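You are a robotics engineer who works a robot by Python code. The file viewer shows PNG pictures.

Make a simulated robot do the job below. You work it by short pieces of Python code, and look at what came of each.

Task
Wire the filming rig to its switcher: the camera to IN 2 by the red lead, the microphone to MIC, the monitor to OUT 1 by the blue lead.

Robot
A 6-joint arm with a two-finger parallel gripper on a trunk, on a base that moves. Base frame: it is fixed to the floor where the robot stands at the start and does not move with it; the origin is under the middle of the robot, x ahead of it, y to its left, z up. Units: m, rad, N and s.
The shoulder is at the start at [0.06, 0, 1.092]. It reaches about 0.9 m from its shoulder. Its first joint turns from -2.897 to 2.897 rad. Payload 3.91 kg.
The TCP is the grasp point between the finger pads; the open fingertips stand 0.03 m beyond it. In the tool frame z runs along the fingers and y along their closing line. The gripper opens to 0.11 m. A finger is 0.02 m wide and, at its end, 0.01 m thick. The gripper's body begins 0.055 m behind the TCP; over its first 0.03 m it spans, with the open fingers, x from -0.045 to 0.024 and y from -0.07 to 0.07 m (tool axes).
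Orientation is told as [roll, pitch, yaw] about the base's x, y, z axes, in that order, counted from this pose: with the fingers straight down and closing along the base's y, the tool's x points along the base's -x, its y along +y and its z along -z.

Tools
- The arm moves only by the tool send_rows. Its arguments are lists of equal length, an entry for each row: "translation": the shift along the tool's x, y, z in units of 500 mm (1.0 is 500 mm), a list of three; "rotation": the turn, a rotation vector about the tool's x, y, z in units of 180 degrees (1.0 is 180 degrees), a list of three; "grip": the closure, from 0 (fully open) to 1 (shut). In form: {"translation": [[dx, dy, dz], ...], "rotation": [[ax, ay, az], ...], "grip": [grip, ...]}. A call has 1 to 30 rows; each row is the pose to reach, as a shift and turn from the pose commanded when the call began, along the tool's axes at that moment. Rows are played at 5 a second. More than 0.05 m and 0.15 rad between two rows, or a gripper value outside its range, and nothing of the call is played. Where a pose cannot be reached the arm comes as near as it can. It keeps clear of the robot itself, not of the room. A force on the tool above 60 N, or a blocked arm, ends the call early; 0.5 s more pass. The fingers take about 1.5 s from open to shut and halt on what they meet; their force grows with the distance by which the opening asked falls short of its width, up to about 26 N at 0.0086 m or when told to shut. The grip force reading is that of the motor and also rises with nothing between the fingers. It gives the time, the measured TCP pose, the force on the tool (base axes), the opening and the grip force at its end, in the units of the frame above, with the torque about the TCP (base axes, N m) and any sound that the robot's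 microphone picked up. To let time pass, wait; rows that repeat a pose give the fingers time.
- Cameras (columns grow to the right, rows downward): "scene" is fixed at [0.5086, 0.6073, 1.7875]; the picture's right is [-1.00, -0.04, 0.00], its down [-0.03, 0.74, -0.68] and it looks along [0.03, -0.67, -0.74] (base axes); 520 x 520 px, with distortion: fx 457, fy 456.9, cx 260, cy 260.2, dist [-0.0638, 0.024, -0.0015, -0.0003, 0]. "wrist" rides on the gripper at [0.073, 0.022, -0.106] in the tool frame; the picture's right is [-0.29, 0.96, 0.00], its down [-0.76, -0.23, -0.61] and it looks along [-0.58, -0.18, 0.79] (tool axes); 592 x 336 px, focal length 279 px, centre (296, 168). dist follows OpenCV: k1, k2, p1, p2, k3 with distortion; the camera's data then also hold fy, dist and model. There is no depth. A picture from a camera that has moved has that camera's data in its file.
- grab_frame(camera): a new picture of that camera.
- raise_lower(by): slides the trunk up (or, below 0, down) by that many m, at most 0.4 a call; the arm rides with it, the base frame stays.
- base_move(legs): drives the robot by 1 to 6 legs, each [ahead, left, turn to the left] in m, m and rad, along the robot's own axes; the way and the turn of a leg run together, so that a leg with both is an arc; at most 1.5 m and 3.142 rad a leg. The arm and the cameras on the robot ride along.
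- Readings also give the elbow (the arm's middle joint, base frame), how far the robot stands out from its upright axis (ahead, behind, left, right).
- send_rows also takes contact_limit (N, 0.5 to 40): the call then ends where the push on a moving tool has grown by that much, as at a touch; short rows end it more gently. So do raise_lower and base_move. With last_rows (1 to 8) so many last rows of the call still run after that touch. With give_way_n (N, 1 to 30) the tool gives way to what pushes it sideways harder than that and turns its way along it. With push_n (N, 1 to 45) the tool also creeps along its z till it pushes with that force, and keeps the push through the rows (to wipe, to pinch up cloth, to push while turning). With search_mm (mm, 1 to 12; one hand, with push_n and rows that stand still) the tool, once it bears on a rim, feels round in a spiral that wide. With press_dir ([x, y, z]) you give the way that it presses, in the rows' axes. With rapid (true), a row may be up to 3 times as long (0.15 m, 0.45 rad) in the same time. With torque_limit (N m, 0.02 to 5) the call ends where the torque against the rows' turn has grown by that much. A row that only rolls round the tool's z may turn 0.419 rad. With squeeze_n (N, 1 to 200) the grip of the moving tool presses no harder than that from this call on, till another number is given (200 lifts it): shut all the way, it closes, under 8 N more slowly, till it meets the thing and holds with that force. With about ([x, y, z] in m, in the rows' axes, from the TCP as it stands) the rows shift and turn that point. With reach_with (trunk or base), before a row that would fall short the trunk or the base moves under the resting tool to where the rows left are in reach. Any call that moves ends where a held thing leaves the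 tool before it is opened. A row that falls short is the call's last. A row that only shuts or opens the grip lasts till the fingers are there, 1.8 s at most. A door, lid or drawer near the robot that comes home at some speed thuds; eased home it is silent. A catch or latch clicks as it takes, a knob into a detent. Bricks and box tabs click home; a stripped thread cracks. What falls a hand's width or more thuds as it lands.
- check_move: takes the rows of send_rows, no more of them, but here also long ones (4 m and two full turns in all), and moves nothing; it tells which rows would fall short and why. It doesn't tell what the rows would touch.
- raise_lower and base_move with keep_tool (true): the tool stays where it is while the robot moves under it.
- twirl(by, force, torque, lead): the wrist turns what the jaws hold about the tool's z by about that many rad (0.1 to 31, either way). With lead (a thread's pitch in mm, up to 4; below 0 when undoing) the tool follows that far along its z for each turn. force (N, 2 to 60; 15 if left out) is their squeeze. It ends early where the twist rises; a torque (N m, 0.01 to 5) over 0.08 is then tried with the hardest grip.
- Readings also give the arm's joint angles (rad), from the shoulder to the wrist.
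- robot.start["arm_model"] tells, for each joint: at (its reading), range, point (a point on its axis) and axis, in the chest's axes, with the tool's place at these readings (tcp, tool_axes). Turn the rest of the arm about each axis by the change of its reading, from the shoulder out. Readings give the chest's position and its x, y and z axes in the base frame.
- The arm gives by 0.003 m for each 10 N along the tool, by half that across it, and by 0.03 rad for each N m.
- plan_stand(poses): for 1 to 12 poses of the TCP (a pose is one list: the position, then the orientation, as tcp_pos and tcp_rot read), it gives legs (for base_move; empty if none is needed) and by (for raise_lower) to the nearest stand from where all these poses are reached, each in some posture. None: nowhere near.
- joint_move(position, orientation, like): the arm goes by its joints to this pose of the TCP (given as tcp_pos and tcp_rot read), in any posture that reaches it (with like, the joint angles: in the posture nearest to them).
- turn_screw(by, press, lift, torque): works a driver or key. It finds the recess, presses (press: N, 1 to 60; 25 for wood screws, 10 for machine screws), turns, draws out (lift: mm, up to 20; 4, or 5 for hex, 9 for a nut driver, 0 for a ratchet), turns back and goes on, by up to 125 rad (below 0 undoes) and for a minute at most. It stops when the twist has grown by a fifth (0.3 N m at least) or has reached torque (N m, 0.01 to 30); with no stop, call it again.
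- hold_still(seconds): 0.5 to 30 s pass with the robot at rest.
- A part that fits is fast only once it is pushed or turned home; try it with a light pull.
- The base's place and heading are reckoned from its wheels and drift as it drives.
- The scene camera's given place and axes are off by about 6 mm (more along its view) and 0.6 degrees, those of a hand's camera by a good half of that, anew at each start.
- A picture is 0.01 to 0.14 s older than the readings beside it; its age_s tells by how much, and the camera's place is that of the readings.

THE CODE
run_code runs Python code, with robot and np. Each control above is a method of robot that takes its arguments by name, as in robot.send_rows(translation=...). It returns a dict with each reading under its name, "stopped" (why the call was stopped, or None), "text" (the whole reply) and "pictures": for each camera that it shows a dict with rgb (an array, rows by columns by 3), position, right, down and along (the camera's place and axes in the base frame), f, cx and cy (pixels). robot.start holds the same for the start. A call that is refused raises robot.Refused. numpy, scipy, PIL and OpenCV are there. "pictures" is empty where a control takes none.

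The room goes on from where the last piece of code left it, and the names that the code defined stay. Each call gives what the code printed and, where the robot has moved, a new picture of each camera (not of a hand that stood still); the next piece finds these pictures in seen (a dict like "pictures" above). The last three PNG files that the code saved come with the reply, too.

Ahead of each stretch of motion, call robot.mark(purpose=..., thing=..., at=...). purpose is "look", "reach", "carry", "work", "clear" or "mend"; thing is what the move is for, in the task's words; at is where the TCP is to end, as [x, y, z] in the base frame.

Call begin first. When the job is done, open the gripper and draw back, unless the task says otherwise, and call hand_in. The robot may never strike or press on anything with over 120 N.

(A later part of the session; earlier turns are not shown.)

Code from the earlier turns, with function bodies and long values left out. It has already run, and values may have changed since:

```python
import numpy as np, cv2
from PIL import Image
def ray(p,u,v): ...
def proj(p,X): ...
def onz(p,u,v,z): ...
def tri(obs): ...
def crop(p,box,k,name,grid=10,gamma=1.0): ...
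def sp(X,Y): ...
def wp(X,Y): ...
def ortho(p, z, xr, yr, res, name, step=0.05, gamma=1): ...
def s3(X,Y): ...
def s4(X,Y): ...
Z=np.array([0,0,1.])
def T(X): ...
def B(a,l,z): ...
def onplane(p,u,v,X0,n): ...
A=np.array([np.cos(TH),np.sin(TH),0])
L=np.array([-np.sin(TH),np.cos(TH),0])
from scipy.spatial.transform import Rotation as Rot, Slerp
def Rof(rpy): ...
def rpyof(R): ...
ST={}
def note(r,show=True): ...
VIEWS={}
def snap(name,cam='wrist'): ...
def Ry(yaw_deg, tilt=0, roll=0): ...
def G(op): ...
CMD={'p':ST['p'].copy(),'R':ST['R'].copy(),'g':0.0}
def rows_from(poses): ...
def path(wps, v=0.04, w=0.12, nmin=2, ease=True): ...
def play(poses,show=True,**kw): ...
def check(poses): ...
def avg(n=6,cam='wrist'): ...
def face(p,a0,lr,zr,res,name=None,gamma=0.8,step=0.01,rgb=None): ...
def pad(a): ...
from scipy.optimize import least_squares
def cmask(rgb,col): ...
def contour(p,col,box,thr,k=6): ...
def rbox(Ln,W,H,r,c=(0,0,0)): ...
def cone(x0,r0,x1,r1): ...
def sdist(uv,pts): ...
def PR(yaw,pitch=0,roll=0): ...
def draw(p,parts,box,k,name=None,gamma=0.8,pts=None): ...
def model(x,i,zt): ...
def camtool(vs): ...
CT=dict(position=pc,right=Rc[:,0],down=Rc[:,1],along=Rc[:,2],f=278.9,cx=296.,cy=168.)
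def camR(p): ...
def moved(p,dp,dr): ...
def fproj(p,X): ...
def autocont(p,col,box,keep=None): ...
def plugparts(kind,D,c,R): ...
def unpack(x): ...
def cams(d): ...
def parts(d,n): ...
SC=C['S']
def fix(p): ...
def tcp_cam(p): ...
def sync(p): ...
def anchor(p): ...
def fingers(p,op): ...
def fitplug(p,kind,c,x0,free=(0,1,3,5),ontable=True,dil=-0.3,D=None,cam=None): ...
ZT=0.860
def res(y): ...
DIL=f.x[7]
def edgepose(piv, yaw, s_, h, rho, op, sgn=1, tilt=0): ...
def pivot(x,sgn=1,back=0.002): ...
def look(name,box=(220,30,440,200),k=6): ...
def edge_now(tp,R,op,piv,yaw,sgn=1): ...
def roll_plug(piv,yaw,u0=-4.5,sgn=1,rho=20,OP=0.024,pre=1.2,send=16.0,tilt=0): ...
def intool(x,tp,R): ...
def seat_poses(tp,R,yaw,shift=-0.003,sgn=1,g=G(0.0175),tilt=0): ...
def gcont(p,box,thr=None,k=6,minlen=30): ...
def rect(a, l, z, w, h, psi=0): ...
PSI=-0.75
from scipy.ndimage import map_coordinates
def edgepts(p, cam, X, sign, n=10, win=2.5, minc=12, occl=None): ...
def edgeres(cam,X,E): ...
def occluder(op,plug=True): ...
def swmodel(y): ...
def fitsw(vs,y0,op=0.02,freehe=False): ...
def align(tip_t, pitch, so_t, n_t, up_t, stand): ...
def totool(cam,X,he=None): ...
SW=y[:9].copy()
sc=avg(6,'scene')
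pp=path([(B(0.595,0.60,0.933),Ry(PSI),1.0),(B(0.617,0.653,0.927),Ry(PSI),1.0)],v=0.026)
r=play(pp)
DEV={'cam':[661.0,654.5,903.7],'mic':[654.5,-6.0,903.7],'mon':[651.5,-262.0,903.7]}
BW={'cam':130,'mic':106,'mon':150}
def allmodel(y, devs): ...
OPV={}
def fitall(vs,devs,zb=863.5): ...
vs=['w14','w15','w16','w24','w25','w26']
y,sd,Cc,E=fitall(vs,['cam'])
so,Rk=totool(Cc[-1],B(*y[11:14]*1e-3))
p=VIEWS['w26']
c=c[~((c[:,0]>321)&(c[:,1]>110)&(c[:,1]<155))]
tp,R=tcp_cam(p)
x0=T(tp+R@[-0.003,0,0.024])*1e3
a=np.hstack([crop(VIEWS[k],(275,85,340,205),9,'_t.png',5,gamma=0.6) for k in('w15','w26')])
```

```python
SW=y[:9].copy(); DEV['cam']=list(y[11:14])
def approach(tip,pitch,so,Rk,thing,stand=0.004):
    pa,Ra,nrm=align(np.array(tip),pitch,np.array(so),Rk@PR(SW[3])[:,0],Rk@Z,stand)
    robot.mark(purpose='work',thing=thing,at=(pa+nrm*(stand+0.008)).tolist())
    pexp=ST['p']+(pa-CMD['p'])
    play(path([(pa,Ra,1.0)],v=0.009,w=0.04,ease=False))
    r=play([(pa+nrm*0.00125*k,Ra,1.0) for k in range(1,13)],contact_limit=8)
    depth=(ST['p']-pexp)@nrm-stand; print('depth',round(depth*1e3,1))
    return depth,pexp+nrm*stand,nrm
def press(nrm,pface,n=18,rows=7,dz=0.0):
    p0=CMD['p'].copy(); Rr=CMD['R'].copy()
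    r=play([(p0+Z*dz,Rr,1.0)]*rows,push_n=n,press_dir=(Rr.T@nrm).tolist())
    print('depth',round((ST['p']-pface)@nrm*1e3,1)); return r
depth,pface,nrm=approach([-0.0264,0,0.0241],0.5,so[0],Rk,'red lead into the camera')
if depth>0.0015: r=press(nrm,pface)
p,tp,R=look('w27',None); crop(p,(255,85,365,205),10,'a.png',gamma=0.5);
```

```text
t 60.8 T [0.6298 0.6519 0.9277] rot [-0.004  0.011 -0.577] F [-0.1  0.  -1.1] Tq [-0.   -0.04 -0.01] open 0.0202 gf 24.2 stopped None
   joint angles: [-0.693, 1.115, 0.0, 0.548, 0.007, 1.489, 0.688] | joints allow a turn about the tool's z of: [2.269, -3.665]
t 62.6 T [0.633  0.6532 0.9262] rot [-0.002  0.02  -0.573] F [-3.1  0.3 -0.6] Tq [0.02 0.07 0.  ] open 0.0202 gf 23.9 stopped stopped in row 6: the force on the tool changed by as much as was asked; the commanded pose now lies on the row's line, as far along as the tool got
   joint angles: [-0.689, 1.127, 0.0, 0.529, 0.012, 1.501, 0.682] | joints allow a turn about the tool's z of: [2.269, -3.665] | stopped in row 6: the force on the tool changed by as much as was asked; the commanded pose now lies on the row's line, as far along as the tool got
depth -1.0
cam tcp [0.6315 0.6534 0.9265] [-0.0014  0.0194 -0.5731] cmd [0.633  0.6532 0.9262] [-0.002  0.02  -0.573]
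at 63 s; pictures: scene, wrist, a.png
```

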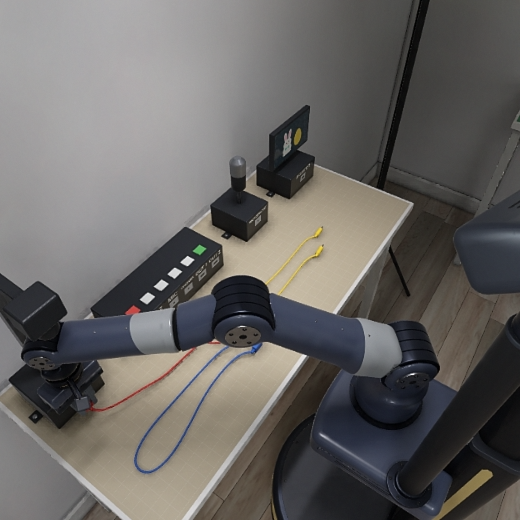

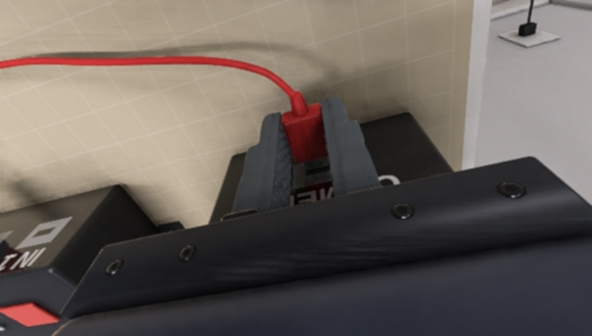

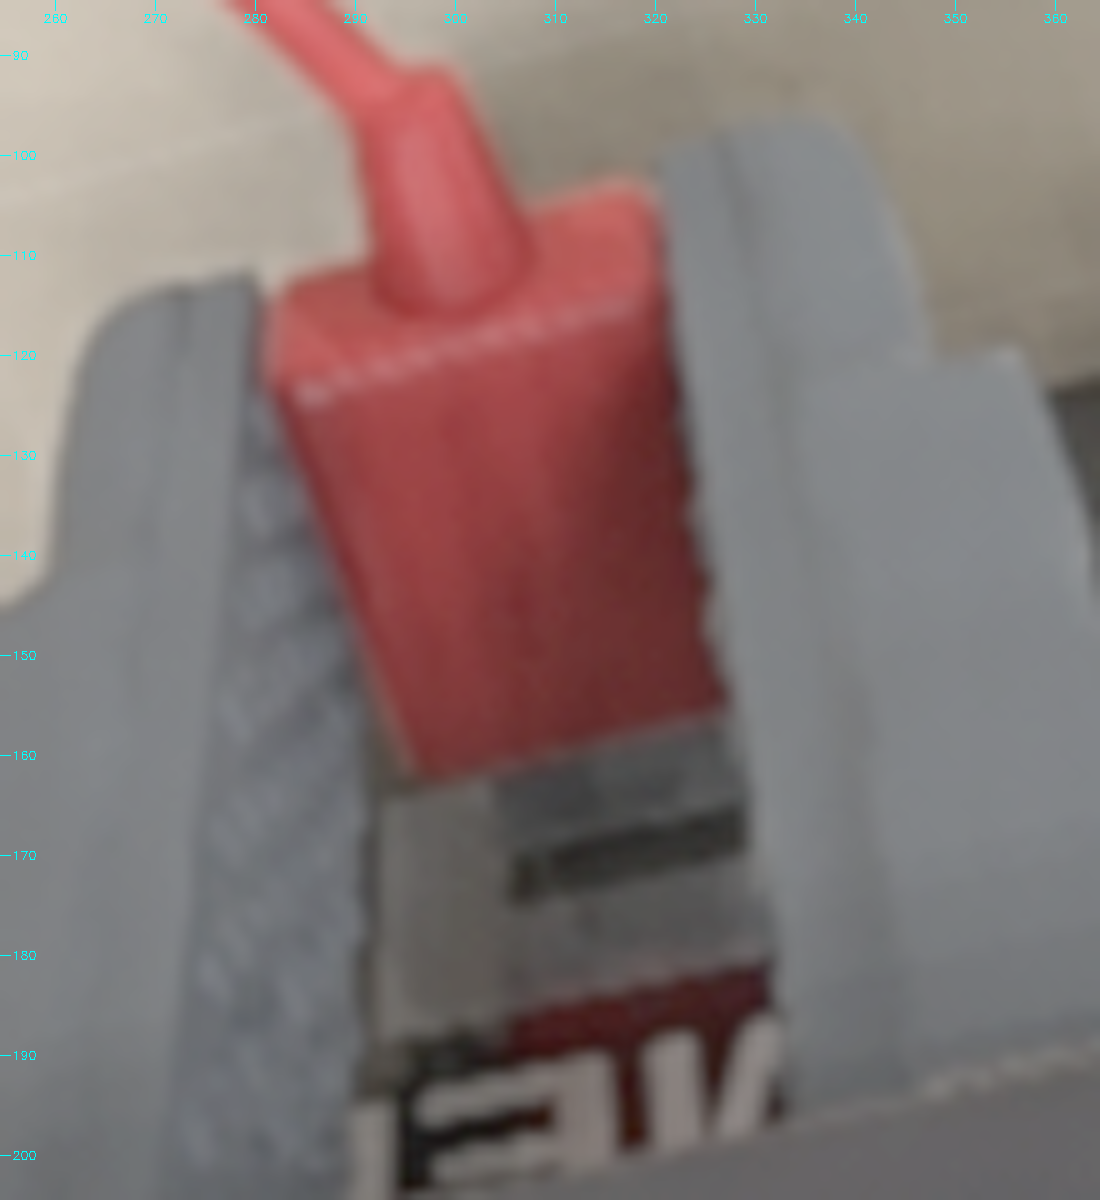

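```python
vs=['w14','w15','w16','w24','w25','w26','w27']
y,sd,Cc,E=fitall(vs,['cam']); print(y[:14].round(2)); print(y[14:].reshape(-1,6).round(1))
for i in(2,-2,-1):
    so,Rk=totool(Cc[i],B(*(y[11:14] if i<0 else y[:3])*1e-3)); print('socket in tool',(so*1e3).round(2),'normal',(Rk@PR(y[3])[:,0]).round(4),'up',(Rk@Z).round(4))
draw(Cc[-1],[X for X,_,_ in allmodel(y,['cam'])],(270,140,350,205),14,'a.png',gamma=0.55);
```

```text
[ 6.5659e+02  4.0470e+02  9.0399e+02 -5.9000e-01  5.4240e+01  3.0640e+01
  2.2780e+01  1.5320e+01  5.2600e+00  1.0000e-02  8.6256e+02  6.5940e+02
  6.5443e+02  9.0360e+02]
[[-0.1  0.6  0.3 -0.4  1.4  0.4]
 [ 0.7 -0.4 -0.2  1.3  0.3  0.1]
 [-0.9  0.1 -0.7  0.5  1.2  1.1]
 [-0.1 -0.3  0.2 -0.4 -0.7  1.2]
 [ 0.2  0.  -0.1 -1.  -0.7 -0. ]
 [-0.7  0.1 -0.   0.5  0.1 -0.7]
 [ 0.8 -0.1  0.6  0.9  1.6  0.5]]
socket in tool [[-2.243e+01  1.000e-02  2.556e+01]] normal [-0.9981  0.0046  0.0621] up [-0.0621 -0.0064 -0.998 ]
socket in tool [[-44.01   0.76  24.7 ]] normal [-1.     -0.0031  0.0051] up [-0.0051  0.0036 -1.    ]
socket in tool [[-27.91   0.21  21.78]] normal [-0.9998 -0.005  -0.0199] up [ 1.990e-02  4.000e-04 -9.998e-01]
at 63 s; pictures: _t.png, a.png
```

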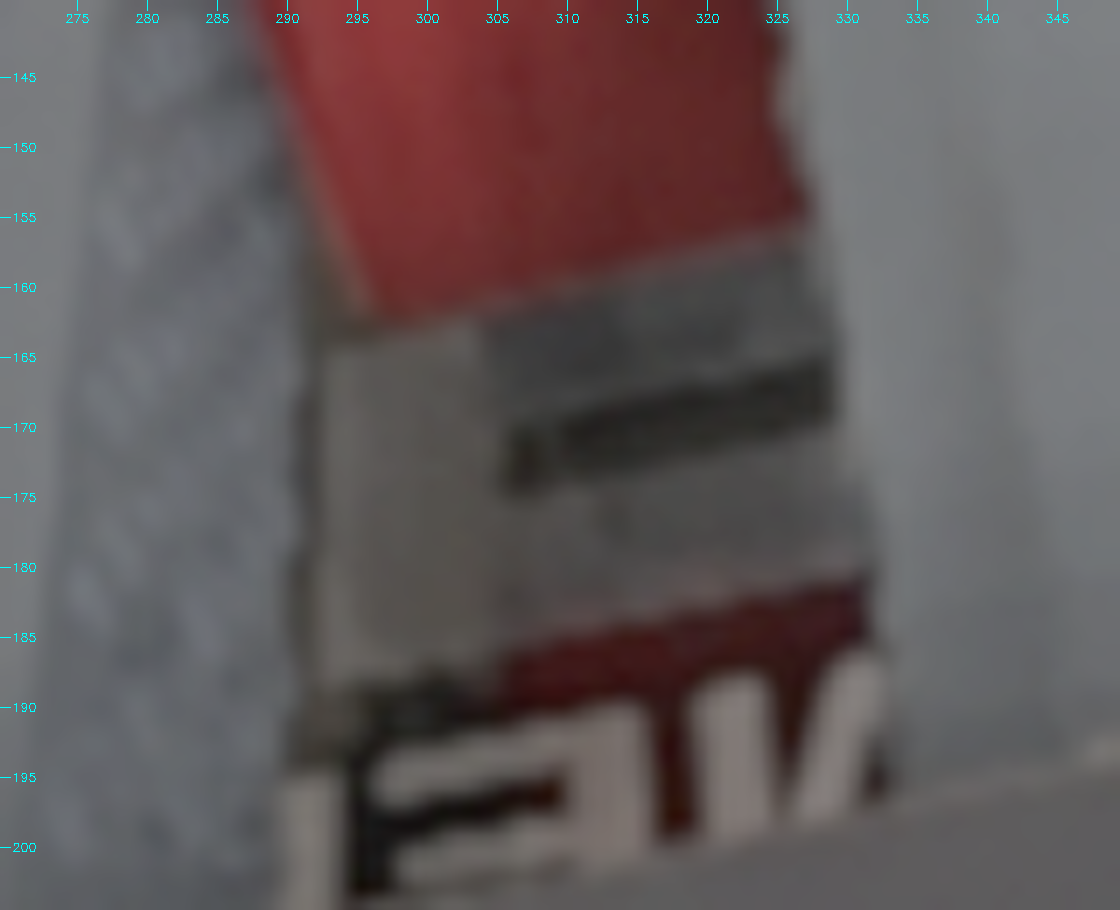

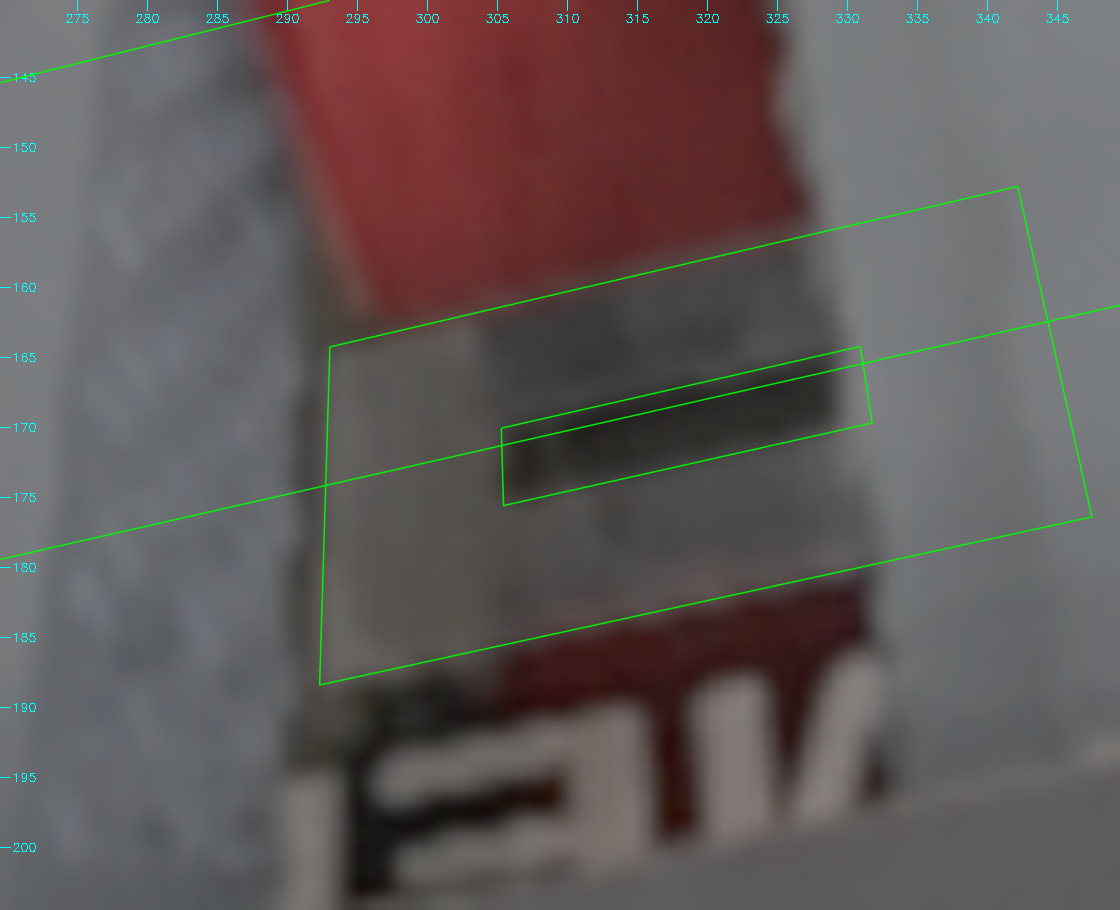

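```python
CMD['p']=(tp+ST['p'])/2+nrm*0.0012; CMD['R']=Rot.from_matrix([R,ST['R']]).mean().as_matrix()
pface=CMD['p']-nrm*0.0012+Z*0.0038
Ra=Ry(SW[3],-0.5)
robot.mark(purpose='mend',thing='red lead into the camera',at=(pface+nrm*0.008).tolist())
r=play([(pface-nrm*0.002-Z*0.002,Ra,1.0),(pface-nrm*0.002,Ra,1.0)])
p,tp,R=look('w28',None)
y,sd,Cc,E=fitall(vs+['w28'],['cam'])
so,Rk=totool(Cc[-1],B(*y[11:14]*1e-3)); print('socket in tool',(so*1e3).round(2),'normal',(Rk@PR(y[3])[:,0]).round(4))
draw(Cc[-1],[X for X,_,_ in allmodel(y,['cam'])],(270,140,350,205),14,'a.png',gamma=0.55);
```

```text
t 63.8 T [0.6292 0.6543 0.9293] rot [ 0.     0.    -0.582] F [-0.3 -0.6 -0.1] Tq [ 0.02 -0.03  0.01] open 0.0202 gf 24.3 stopped None
   joint angles: [-0.696, 1.103, 0.0, 0.562, 0.0, 1.475, 0.7] | joints allow a turn about the tool's z of: [2.269, -3.665]
cam tcp [0.628  0.6538 0.9295] [ 0.0009  0.0013 -0.5807] cmd [0.6302 0.6533 0.9302] [-0.      0.0087 -0.5774]
socket in tool [[-30.29   0.1   25.79]] normal [-1.      0.0027 -0.0011]
at 64 s; pictures: scene, wrist, _t.png, a.png
```

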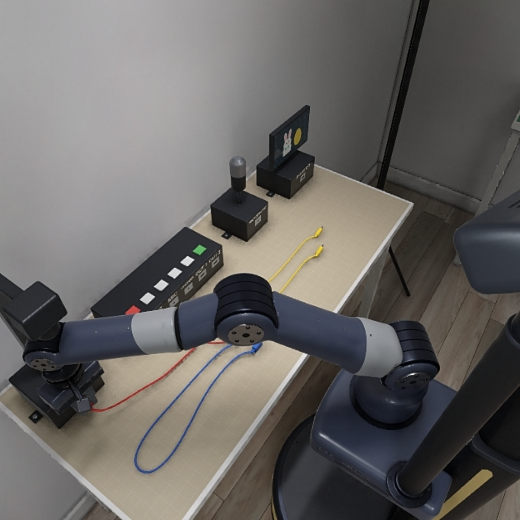

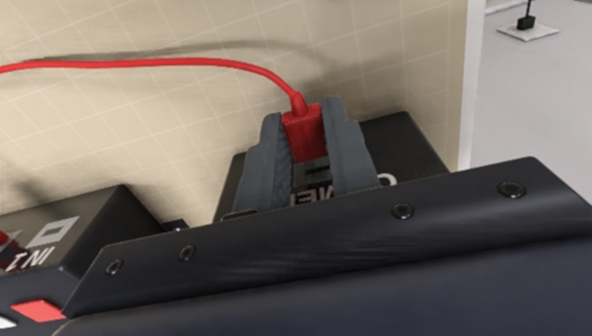

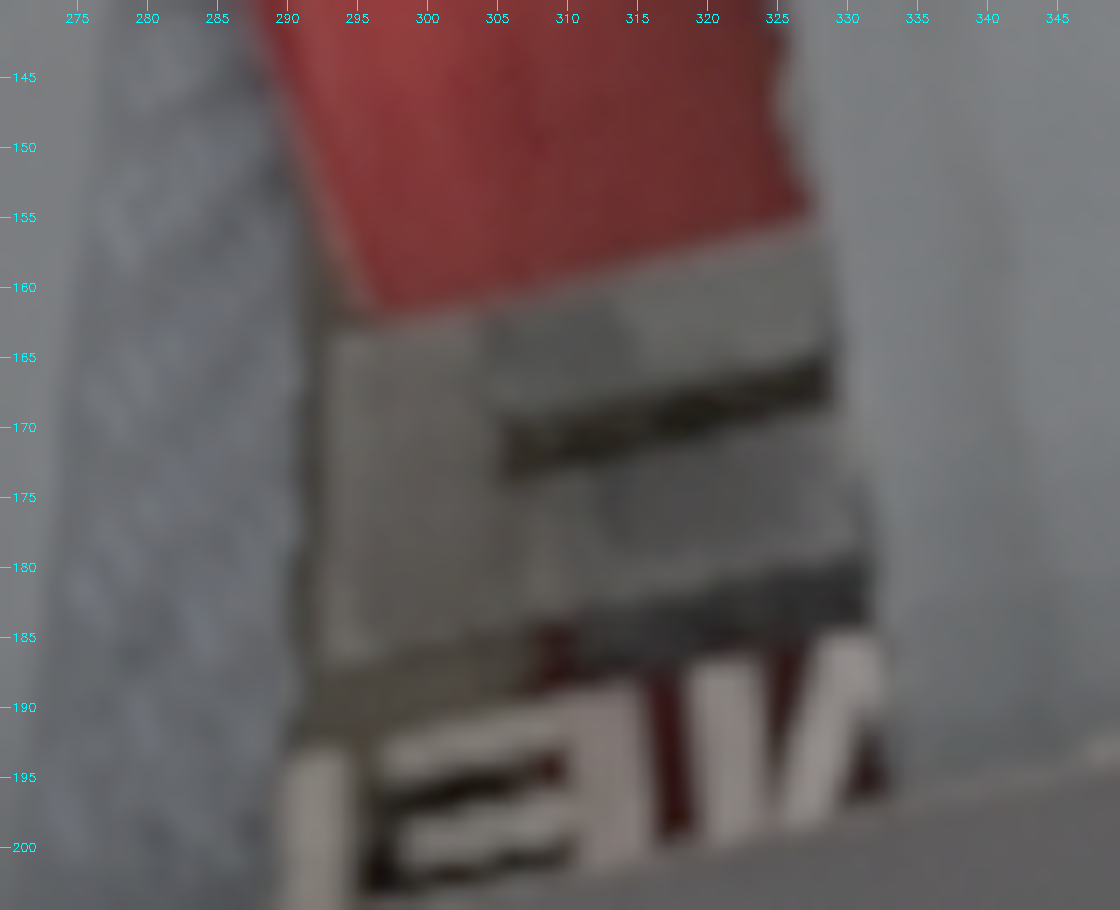

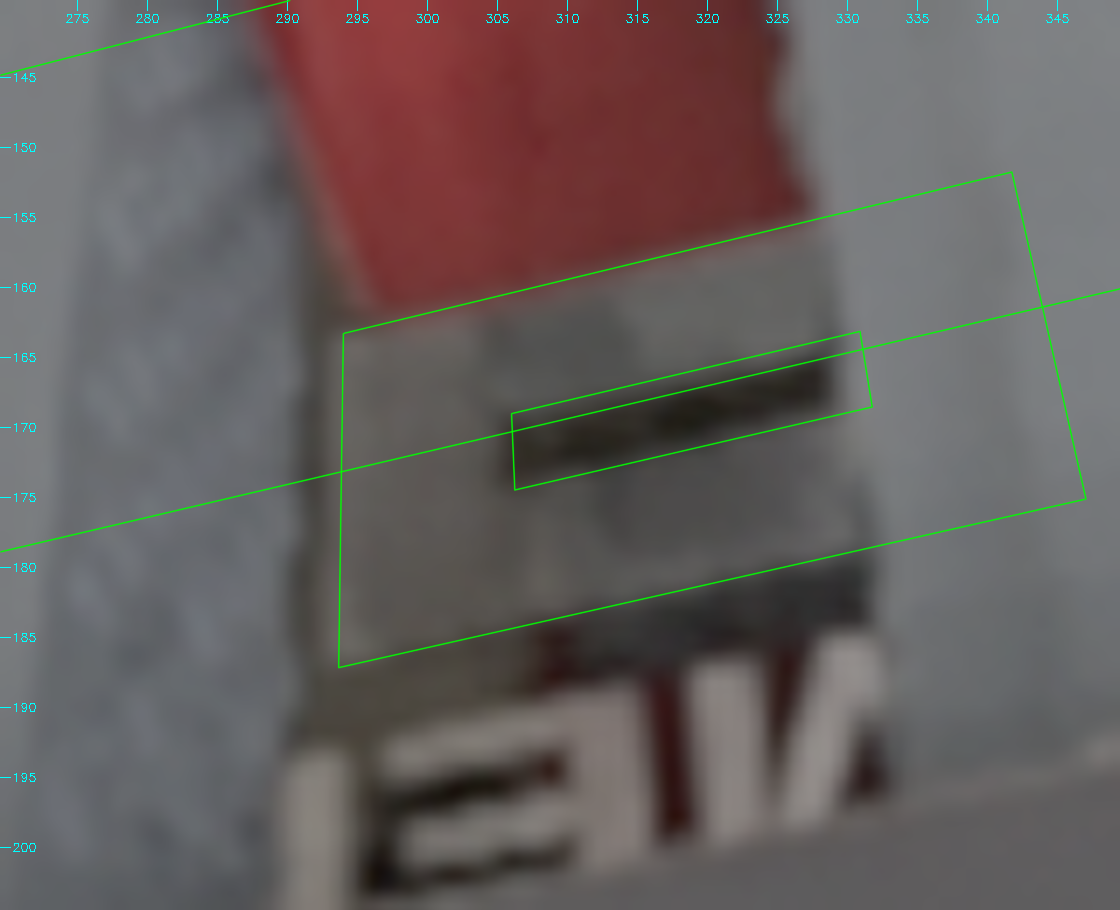

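```python
pface=(tp+ST['p'])/2+nrm*0.0024; p0=CMD['p'].copy()
robot.mark(purpose='work',thing='red lead into the camera',at=(pface+nrm*0.008).tolist())
r=play([(p0+nrm*0.00125*k+Z*0.0005,Ra,1.0) for k in range(1,13)],contact_limit=8)
depth=(ST['p']-pface)@nrm; print('depth',depth)
if depth>0.0015: r=press(nrm,pface)
p,tp,R=look('w29',None); crop(p,(255,85,365,205),10,'a.png',gamma=0.5);
```

```text
t 66.1 T [0.6366 0.6535 0.93  ] rot [ 0.002  0.007 -0.583] F [-1.4 -1.3  0.9] Tq [0.01 0.03 0.01] open 0.0202 gf 24.2 stopped stopped in row 9: the force on the tool changed by as much as was asked; the commanded pose now lies on the row's line, as far along as the tool got
   joint angles: [-0.688, 1.126, 0.0, 0.517, 0.007, 1.501, 0.689] | joints allow a turn about the tool's z of: [2.269, -3.665] | stopped in row 9: the force on the tool changed by as much as was asked; the commanded pose now lies on the row's line, as far along as the tool got
depth 0.0055915959546621735
t 67.6 T [0.6408 0.6539 0.9299] rot [-0.005  0.017 -0.58 ] F [-14.1  -2.6  -1.2] Tq [-0.1   0.34  0.02] open 0.0202 gf 24.1 stopped None
   mean force: [-10.31, 3.69, -1.44] | joint angles: [-0.682, 1.159, 0.0, 0.456, 0.009, 1.543, 0.681] | joints allow a turn about the tool's z of: [2.269, -3.665] | heard: snap
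depth 9.8
cam tcp [0.6403 0.6546 0.9295] [-0.0042  0.0162 -0.5796] cmd [0.6408 0.6539 0.9299] [-0.005  0.017 -0.58 ]
at 68 s; pictures: scene, wrist, a.png
```

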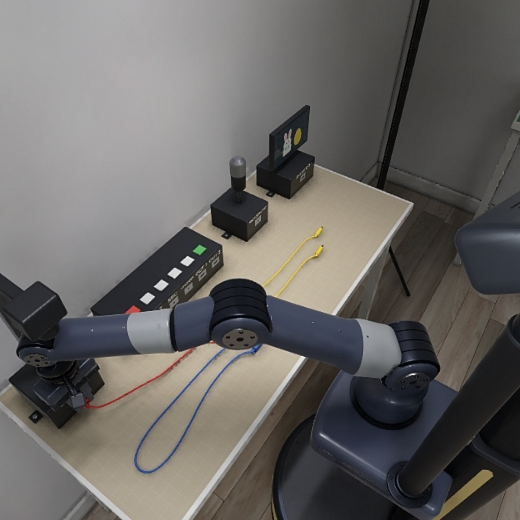

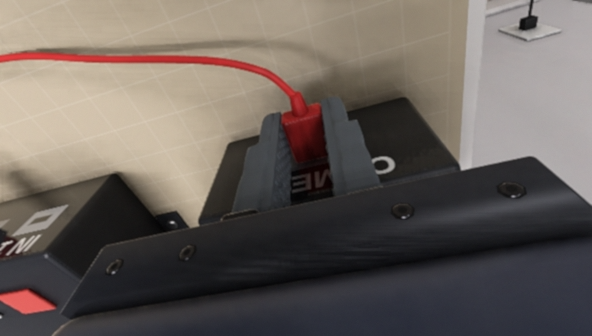

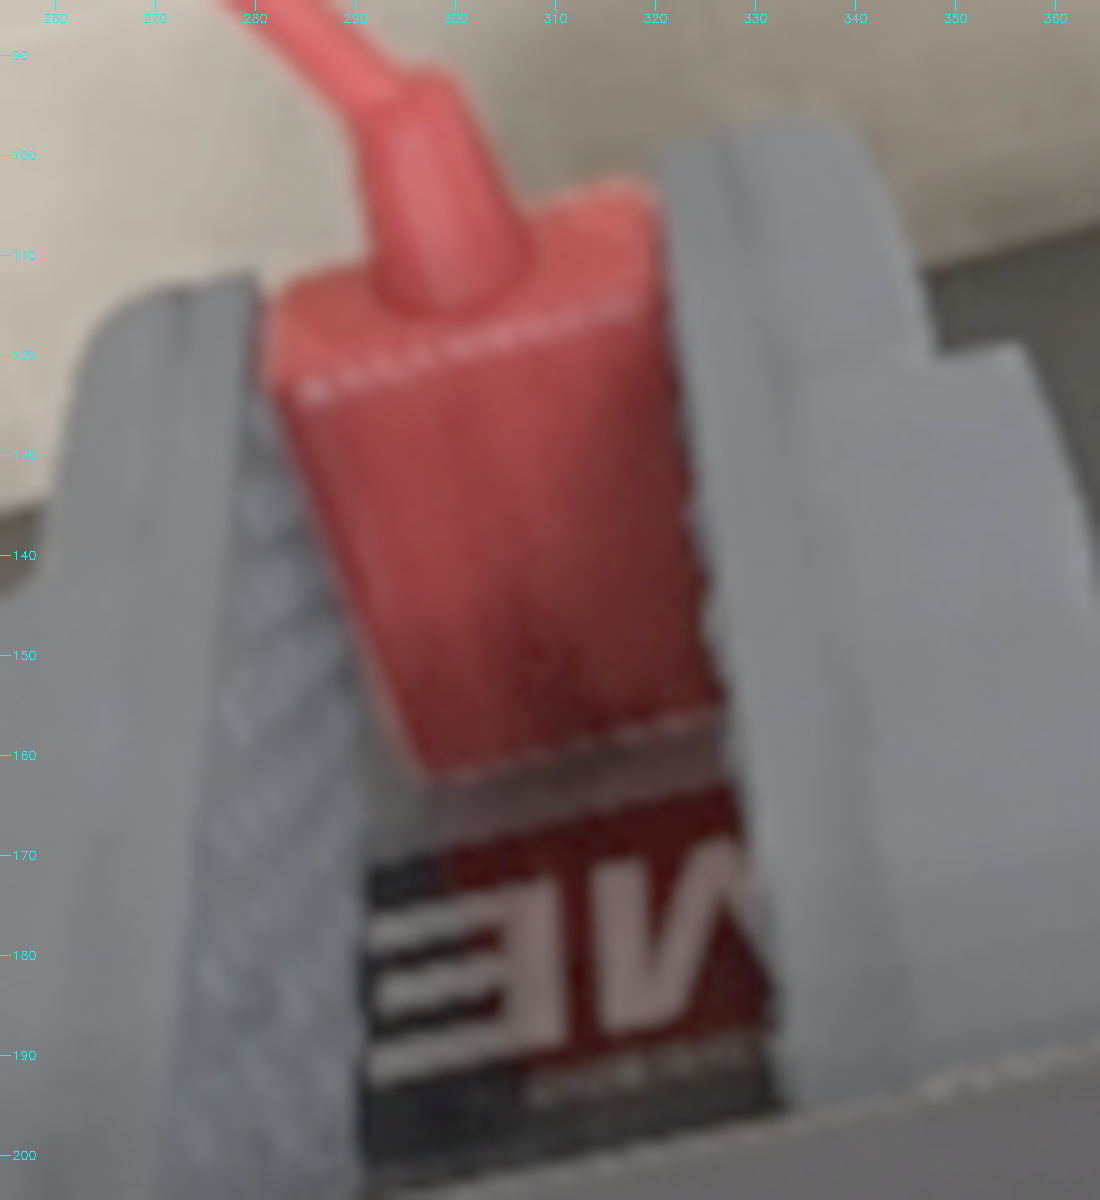

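```python
def pull(nrm,thing,target=3.2):
    robot.mark(purpose='work',thing=thing+', light pull',at=ST['p'].tolist())
    ph=ST['p'].copy(); Rr=CMD['R'].copy(); f0=np.array(ST['r']['contact_force'])@nrm; p0=CMD['p'].copy()
    d1=(-f0+1.0)/2500
    r=play([(p0-nrm*d1*k,Rr,1.0) for k in(0.4,0.8,1)]); f1=np.array(r['contact_force'])@nrm; print('pull',round(f1,1),'moved',round((ST['p']-ph)@nrm*1e3,1))
    if f1<target-1:
        r=play([(CMD['p']-nrm*min(0.003,(target-f1)/2400),Rr,1.0)]); f1=np.array(r['contact_force'])@nrm; print('pull',round(f1,1),'moved',round((ST['p']-ph)@nrm*1e3,1))
    return f1
f1=pull(nrm,'red lead in the camera')
p,tp,R=look('w30',None)
a=np.hstack([crop(VIEWS[k],(275,135,345,205),9,'_t.png',gamma=0.5) for k in('w29','w30')]); Image.fromarray(a).save('a.png')
sc=avg(6,'scene'); SCn=dict(SC,rgb=sc); crop(sc,(270,215,340,290),14,'b.png',5)
ortho(SCn,ZT+0.006,(0.25,0.65),(-0.50,0.05),0.0005,'c.png');
```

```text
t 68.4 T [0.6406 0.6538 0.9296] rot [-0.002  0.006 -0.58 ] F [-1.4  1.7 -4.5] Tq [0.05 0.08 0.08] open 0.0202 gf 24.5 stopped None
   joint angles: [-0.684, 1.141, 0.0, 0.489, 0.003, 1.517, 0.684] | joints allow a turn about the tool's z of: [2.269, -3.665]
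pull -1.4 moved -0.2
t 68.8 T [0.6404 0.6538 0.9296] rot [ 0.001  0.002 -0.581] F [ 2.7 -0.7 -4.5] Tq [0.01 0.06 0.04] open 0.0202 gf 24.3 stopped None
   joint angles: [-0.686, 1.134, 0.0, 0.499, 0.002, 1.506, 0.686] | joints allow a turn about the tool's z of: [2.269, -3.665]
pull 2.7 moved -0.4
cam tcp [0.6402 0.654  0.9306] [ 0.0006  0.0026 -0.5819] cmd [0.6329 0.654  0.9299] [-0.005  0.017 -0.58 ]
at 69 s; pictures: scene, wrist, a.png, b.png, c.png
```

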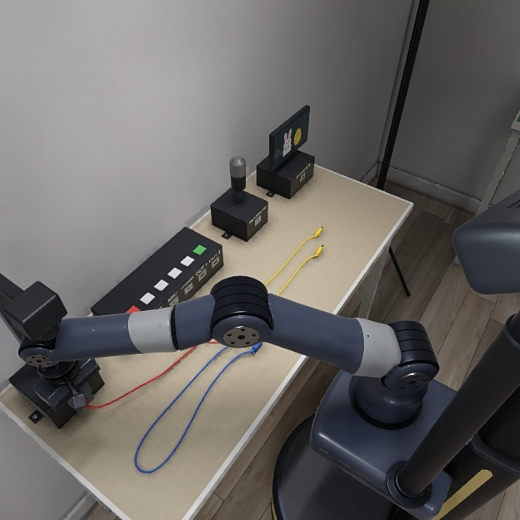

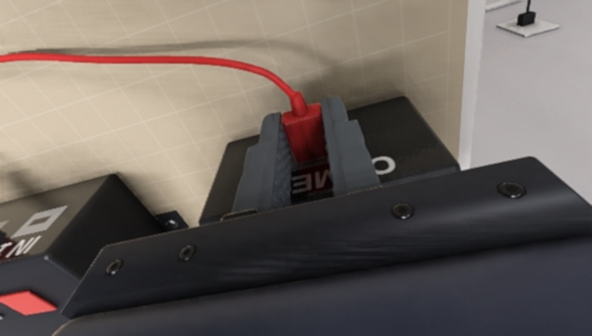

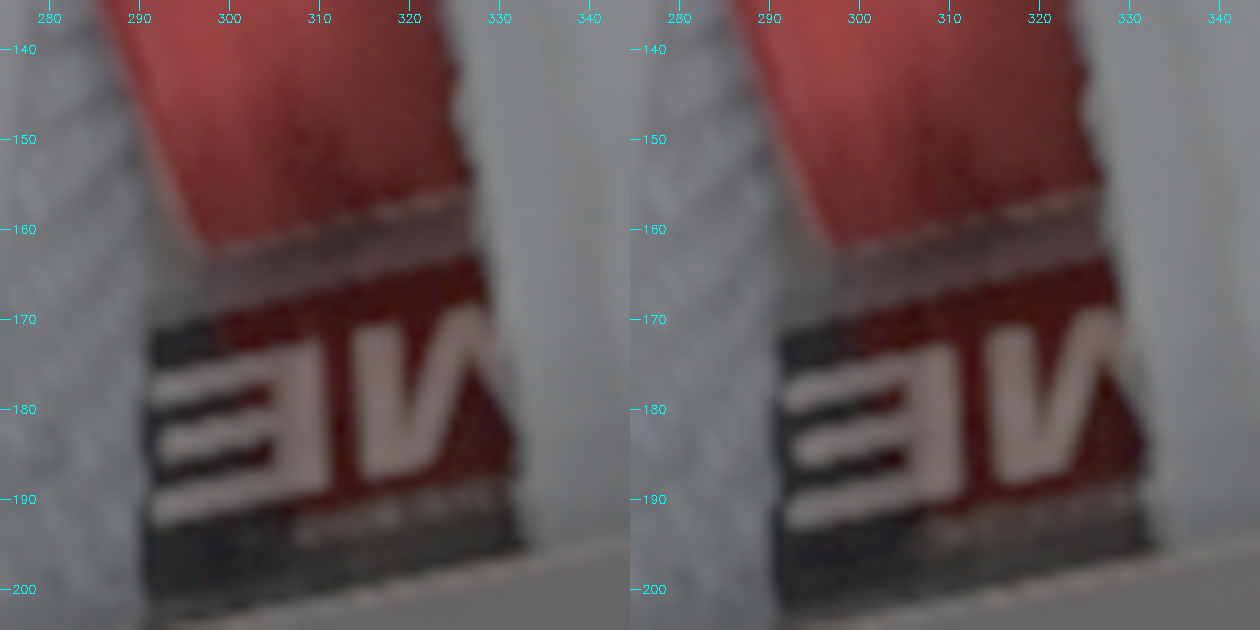

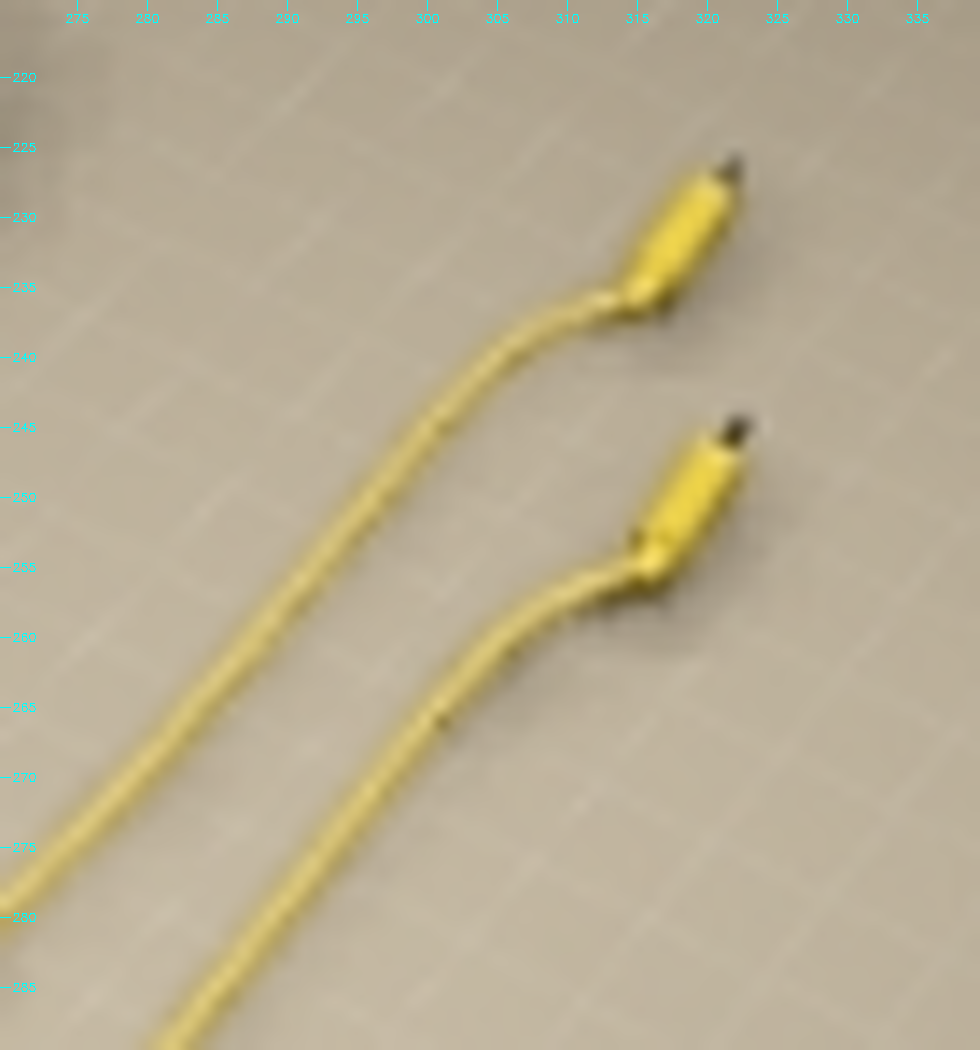

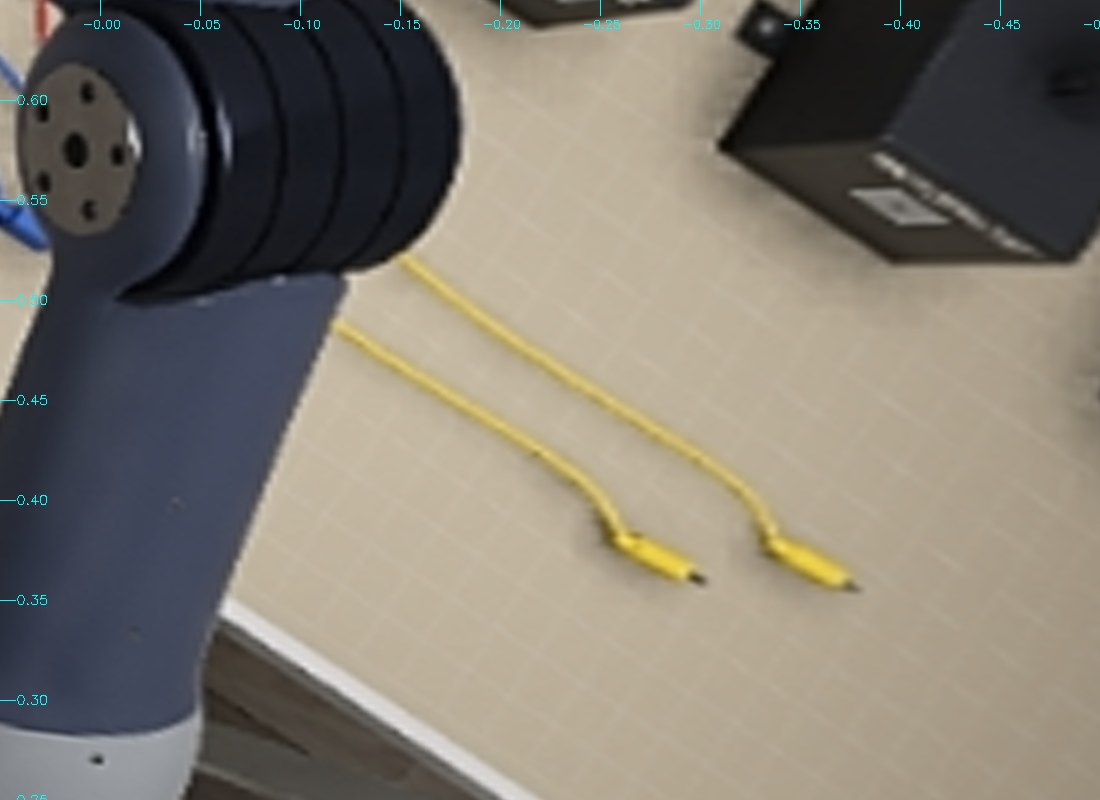

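```python
def orthoT(cam,rgb,z,ar,lr,res):
    As=np.arange(ar[1],ar[0],-res); Ls=np.arange(lr[1],lr[0],-res); LL,AA=np.meshgrid(Ls,As)
    Pn=AA.reshape(-1,1)*A+LL.reshape(-1,1)*L+z*Z; uv=fproj(cam,Pn).astype(np.float32)
    return cv2.remap(rgb,uv[:,0].reshape(LL.shape),uv[:,1].reshape(LL.shape),cv2.INTER_CUBIC)
def ridge(p):
    g=p['rgb'].astype(np.float32).mean(2)
    return (cv2.GaussianBlur(g,(0,0),0.7)-cv2.GaussianBlur(g,(0,0),2.2))/(cv2.GaussianBlur(g,(0,0),3)+10)
ims=[]
for k,ar,lr in[('w15',(0.53,0.68),(0.20,0.55)),('w13',(0.42,0.68),(-0.30,0.05))]:
    q=VIEWS[k]; o=orthoT(fix(q),ridge(q),ZT,ar,lr,0.00025); ims.append(np.clip(128+o*5000,0,255).astype(np.uint8)[:,:1400])
Image.fromarray(np.vstack(ims)).save('a.png')
```

```text
at 69 s; pictures: a.png
```

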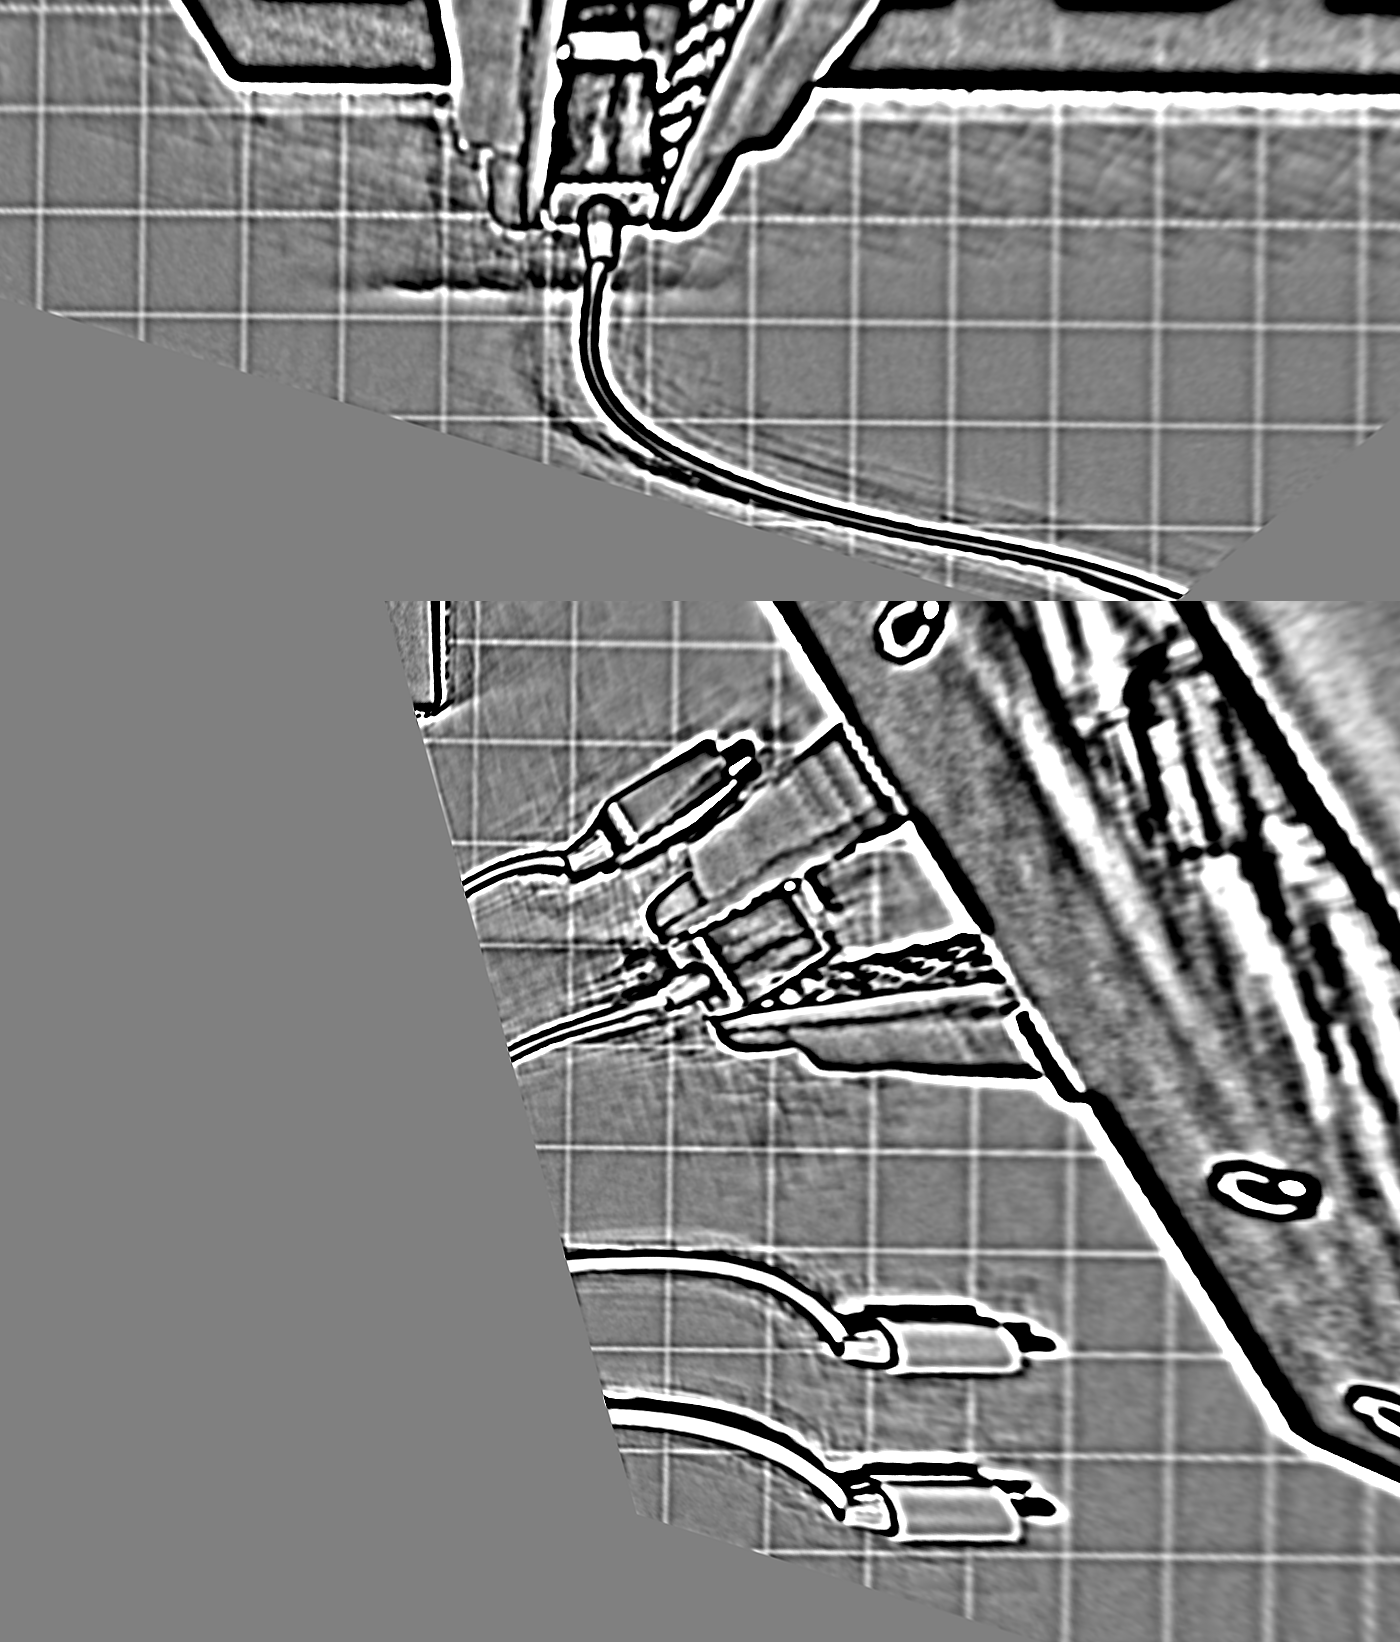

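```python
GP=0.0253; GR=PR(-0.62); GO=B(0.6256,0.3875,ZT)
def matmask(p,op):
    f=cv2.GaussianBlur(p['rgb'].astype(np.float32),(0,0),1.0); r,g,b=f[...,0],f[...,1],f[...,2]
    ok=(g>70)&(r/g>1.02)&(r/g<1.2)&(b/g>0.74)&(b/g<0.95)
    gm=np.hypot(*np.gradient(cv2.GaussianBlur(g,(0,0),1.5)))/(g+10)
    ok&=gm<0.022
    return cv2.erode(ok.astype(np.uint8),np.ones((7,7),np.uint8))>0
def gridfit(p,cam0=None,op=0.02,verbose=True,search=True):
    cam0=fix(p) if cam0 is None else cam0; rd=np.clip(ridge(p),-0.03,0.03); mk=matmask(p,op)
    segs=[]
    for ax in(0,1):
        for i in (range(-11,5) if ax==0 else range(-32,14)):
            for j in (range(-32,14) if ax==0 else range(-11,5)):
                t=(j+np.linspace(0.15,0.85,9))*GP; Q=np.zeros((9,3)); Q[:,ax]=i*GP; Q[:,1-ax]=t
                X=Q@GR.T+GO
                if ((X-cam0['position'])@cam0['along']).min()<0.05 or np.linalg.norm(X[4]-cam0['position'])>0.5: continue
                uv=fproj(cam0,X)
                if uv.min()<5 or uv[:,0].max()>586 or uv[:,1].max()>330: continue
                segs.append(X)
    segs=np.array(segs); cam=cam0; y=np.zeros(6)
    if search:
        Xs=segs.reshape(-1,3); best=(-1e9,None); rb=cv2.GaussianBlur(rd*mk,(0,0),0.8)
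        for da in np.arange(-8,8.1,1):
            for dl in np.arange(-8,8.1,1):
                uv=fproj(cam0,Xs-B(da*1e-3,dl*1e-3,0)); sc_=map_coordinates(rb,[uv[:,1],uv[:,0]],order=1).sum()
                if sc_>best[0]: best=(sc_,B(da*1e-3,dl*1e-3,0))
        y[:3]=camR(cam0).T@best[1]*1e3; cam=moved(cam0,y[:3]*1e-3,y[3:]*1e-3)
    for win in(4,3,2,1.5):
        O=[]
        for X in segs:
            uv=fproj(cam,X)
            if uv.min()<5 or uv[:,0].max()>586 or uv[:,1].max()>330: continue
            ok=mk[uv[:,1].round().astype(int),uv[:,0].round().astype(int)]
            if ok.sum()<6: continue
            d_=uv[-1]-uv[0]; nn=np.array([d_[1],-d_[0]])/np.linalg.norm(d_); ts=np.arange(-win,win+.01,0.1)
            Q=uv[ok][:,None]+ts[None,:,None]*nn; pr=map_coordinates(rd,[Q[...,1].ravel(),Q[...,0].ravel()],order=3,mode='nearest').reshape(Q.shape[:2]).mean(0) if 0 else cv2.remap(rd,Q[...,0].astype(np.float32),Q[...,1].astype(np.float32),cv2.INTER_CUBIC).mean(0)
            pr=np.convolve(pr,np.ones(5)/5,'same'); k=np.argmax(pr)
            if 2<k<len(ts)-3 and pr[k]>0.003: O.append((X[ok].mean(0),nn,fproj(cam,X[ok].mean(0))[0]+ts[k]*nn))
        XX=np.array([o[0] for o in O]);NN=np.array([o[1] for o in O]);UU=np.array([o[2] for o in O])
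        def res(y):
            q=((fproj(moved(cam0,y[:3]*1e-3,y[3:]*1e-3),XX)-UU)*NN).sum(1)/0.15
            return np.r_[np.sign(q)*np.sqrt(2*np.log1p(q*q/2)),y/[8,8,8,6,6,6]]
        f=least_squares(res,y); y=f.x; cam=moved(cam0,y[:3]*1e-3,y[3:]*1e-3)
    sd=np.sqrt(np.diag(np.linalg.inv(f.jac.T@f.jac)))
    ct=fix(CT); Rt=camR(cam)@camR(ct).T; tp=cam['position']-Rt@ct['position']
    t0,R0_=tcp_cam(p)
    if verbose: print('n',len(O),'med',round(np.median(np.abs(f.fun[:-6]))*0.15,2),'tcp',(T(tp)*1e3).round(1),'d',(T(tp-t0)*1e3).round(1),'drot',(T(Rot.from_matrix(Rt@R0_.T).as_rotvec())*1e3).round(1),'sd',sd.round(1))
    return cam,tp,Rt
GF={}
for k in ['w2','w3','w10','w13','w23','w14','w15','w16','w19','w24','w25','w26','w27','w28','w30']:
    print(k,end=' '); GF[k]=gridfit(VIEWS[k])
```

```text
w2 n 169 med 0.16 tcp [449.4 329.  968.4] d [ 1.1 -0.3  0.4] drot [ 1.7 -0.   3.8] sd [0.1 0.1 0.  0.6 0.3 0.2]
w3 n 126 med 0.17 tcp [ 605.9 -135.6  947.5] d [ 0.5  1.1 -1.1] drot [ 2.8 -0.   1.4] sd [0.1 0.1 0.1 0.6 0.4 0.2]
w10 n 67 med 0.19 tcp [ 574.2 -136.6  890.2] d [ 0.6  0.2 -0.9] drot [ 2.5 -0.2 -0.7] sd [0.1 0.1 0.1 0.8 0.6 0.3]
w13 n 70 med 0.16 tcp [ 591.  -130.1  890.1] d [ 1.1 -0.2  0.4] drot [1.8 2.3 0.5] sd [0.1 0.1 0.  0.8 0.5 0.3]
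w23 n 61 med 0.15 tcp [637.7 -97.4 889.8] d [-0.6 -0.3  0.3] drot [ 2.9  2.3 -1.1] sd [0.1 0.1 0.2 0.7 0.7 0.5]
w14 n 125 med 0.17 tcp [587.7 290.3 962.3] d [ 2.   0.1 -0.8] drot [-0.9  2.4 -1.2] sd [0.1 0.2 0.1 0.9 0.5 0.2]
w15 n 87 med 0.18 tcp [617.3 405.3 924. ] d [ 0.5  0.2 -0.8] drot [-2.   2.4 -1.1] sd [0.1 0.2 0.  1.1 0.4 0.2]
w16 n 68 med 0.16 tcp [633.2 403.5 927.7] d [ 0.  -2.2  0.1] drot [4.4 0.6 1.1] sd [0.1 0.2 0.1 1.  0.5 0.2]
w19 n 60 med 0.19 tcp [637.9 403.7 927.2] d [ 0.7 -0.6 -0.2] drot [ 1.8  3.8 -0.4] sd [0.1 0.3 0.1 1.5 0.5 0.2]
w24 n 152 med 0.17 tcp [ 569.   497.3 1023.7] d [ 0.7 -1.9 -1.3] drot [ 0.4 -0.7 -1.5] sd [0.2 0.3 0.1 0.9 0.4 0.2]
w25 n 118 med 0.17 tcp [568.9 497.1 939.9] d [ 0.5 -1.7  0.3] drot [ 1.8 -1.1  1.4] sd [0.1 0.2 0.  0.9 0.4 0.2]
w26 n 68 med 0.16 tcp [615.6 651.  927.8] d [ 0.2 -3.6 -0.2] drot [-0.8 -0.5  0.6] sd [0.2 0.2 0.1 1.1 0.9 0.4]
w27 n 60 med 0.17 tcp [632.7 651.8 925.2] d [ 1.2 -1.6 -1.3] drot [-1.6  3.2 -0.9] sd [0.2 0.2 0.1 1.3 0.8 0.4]
w28 n 61 med 0.15 tcp [629.9 652.6 929.3] d [ 1.9 -1.2 -0.2] drot [-1.8  5.4 -1.5] sd [0.2 0.3 0.1 1.4 0.8 0.4]
w30 n 49 med 0.17 tcp [640.7 652.2 929.4] d [ 0.4 -1.8 -1.2] drot [-0.8  1.   1.7] sd [0.2 0.3 0.1 1.4 1.1 0.5]
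at 69 s; pictures: none, as the robot has not moved
```

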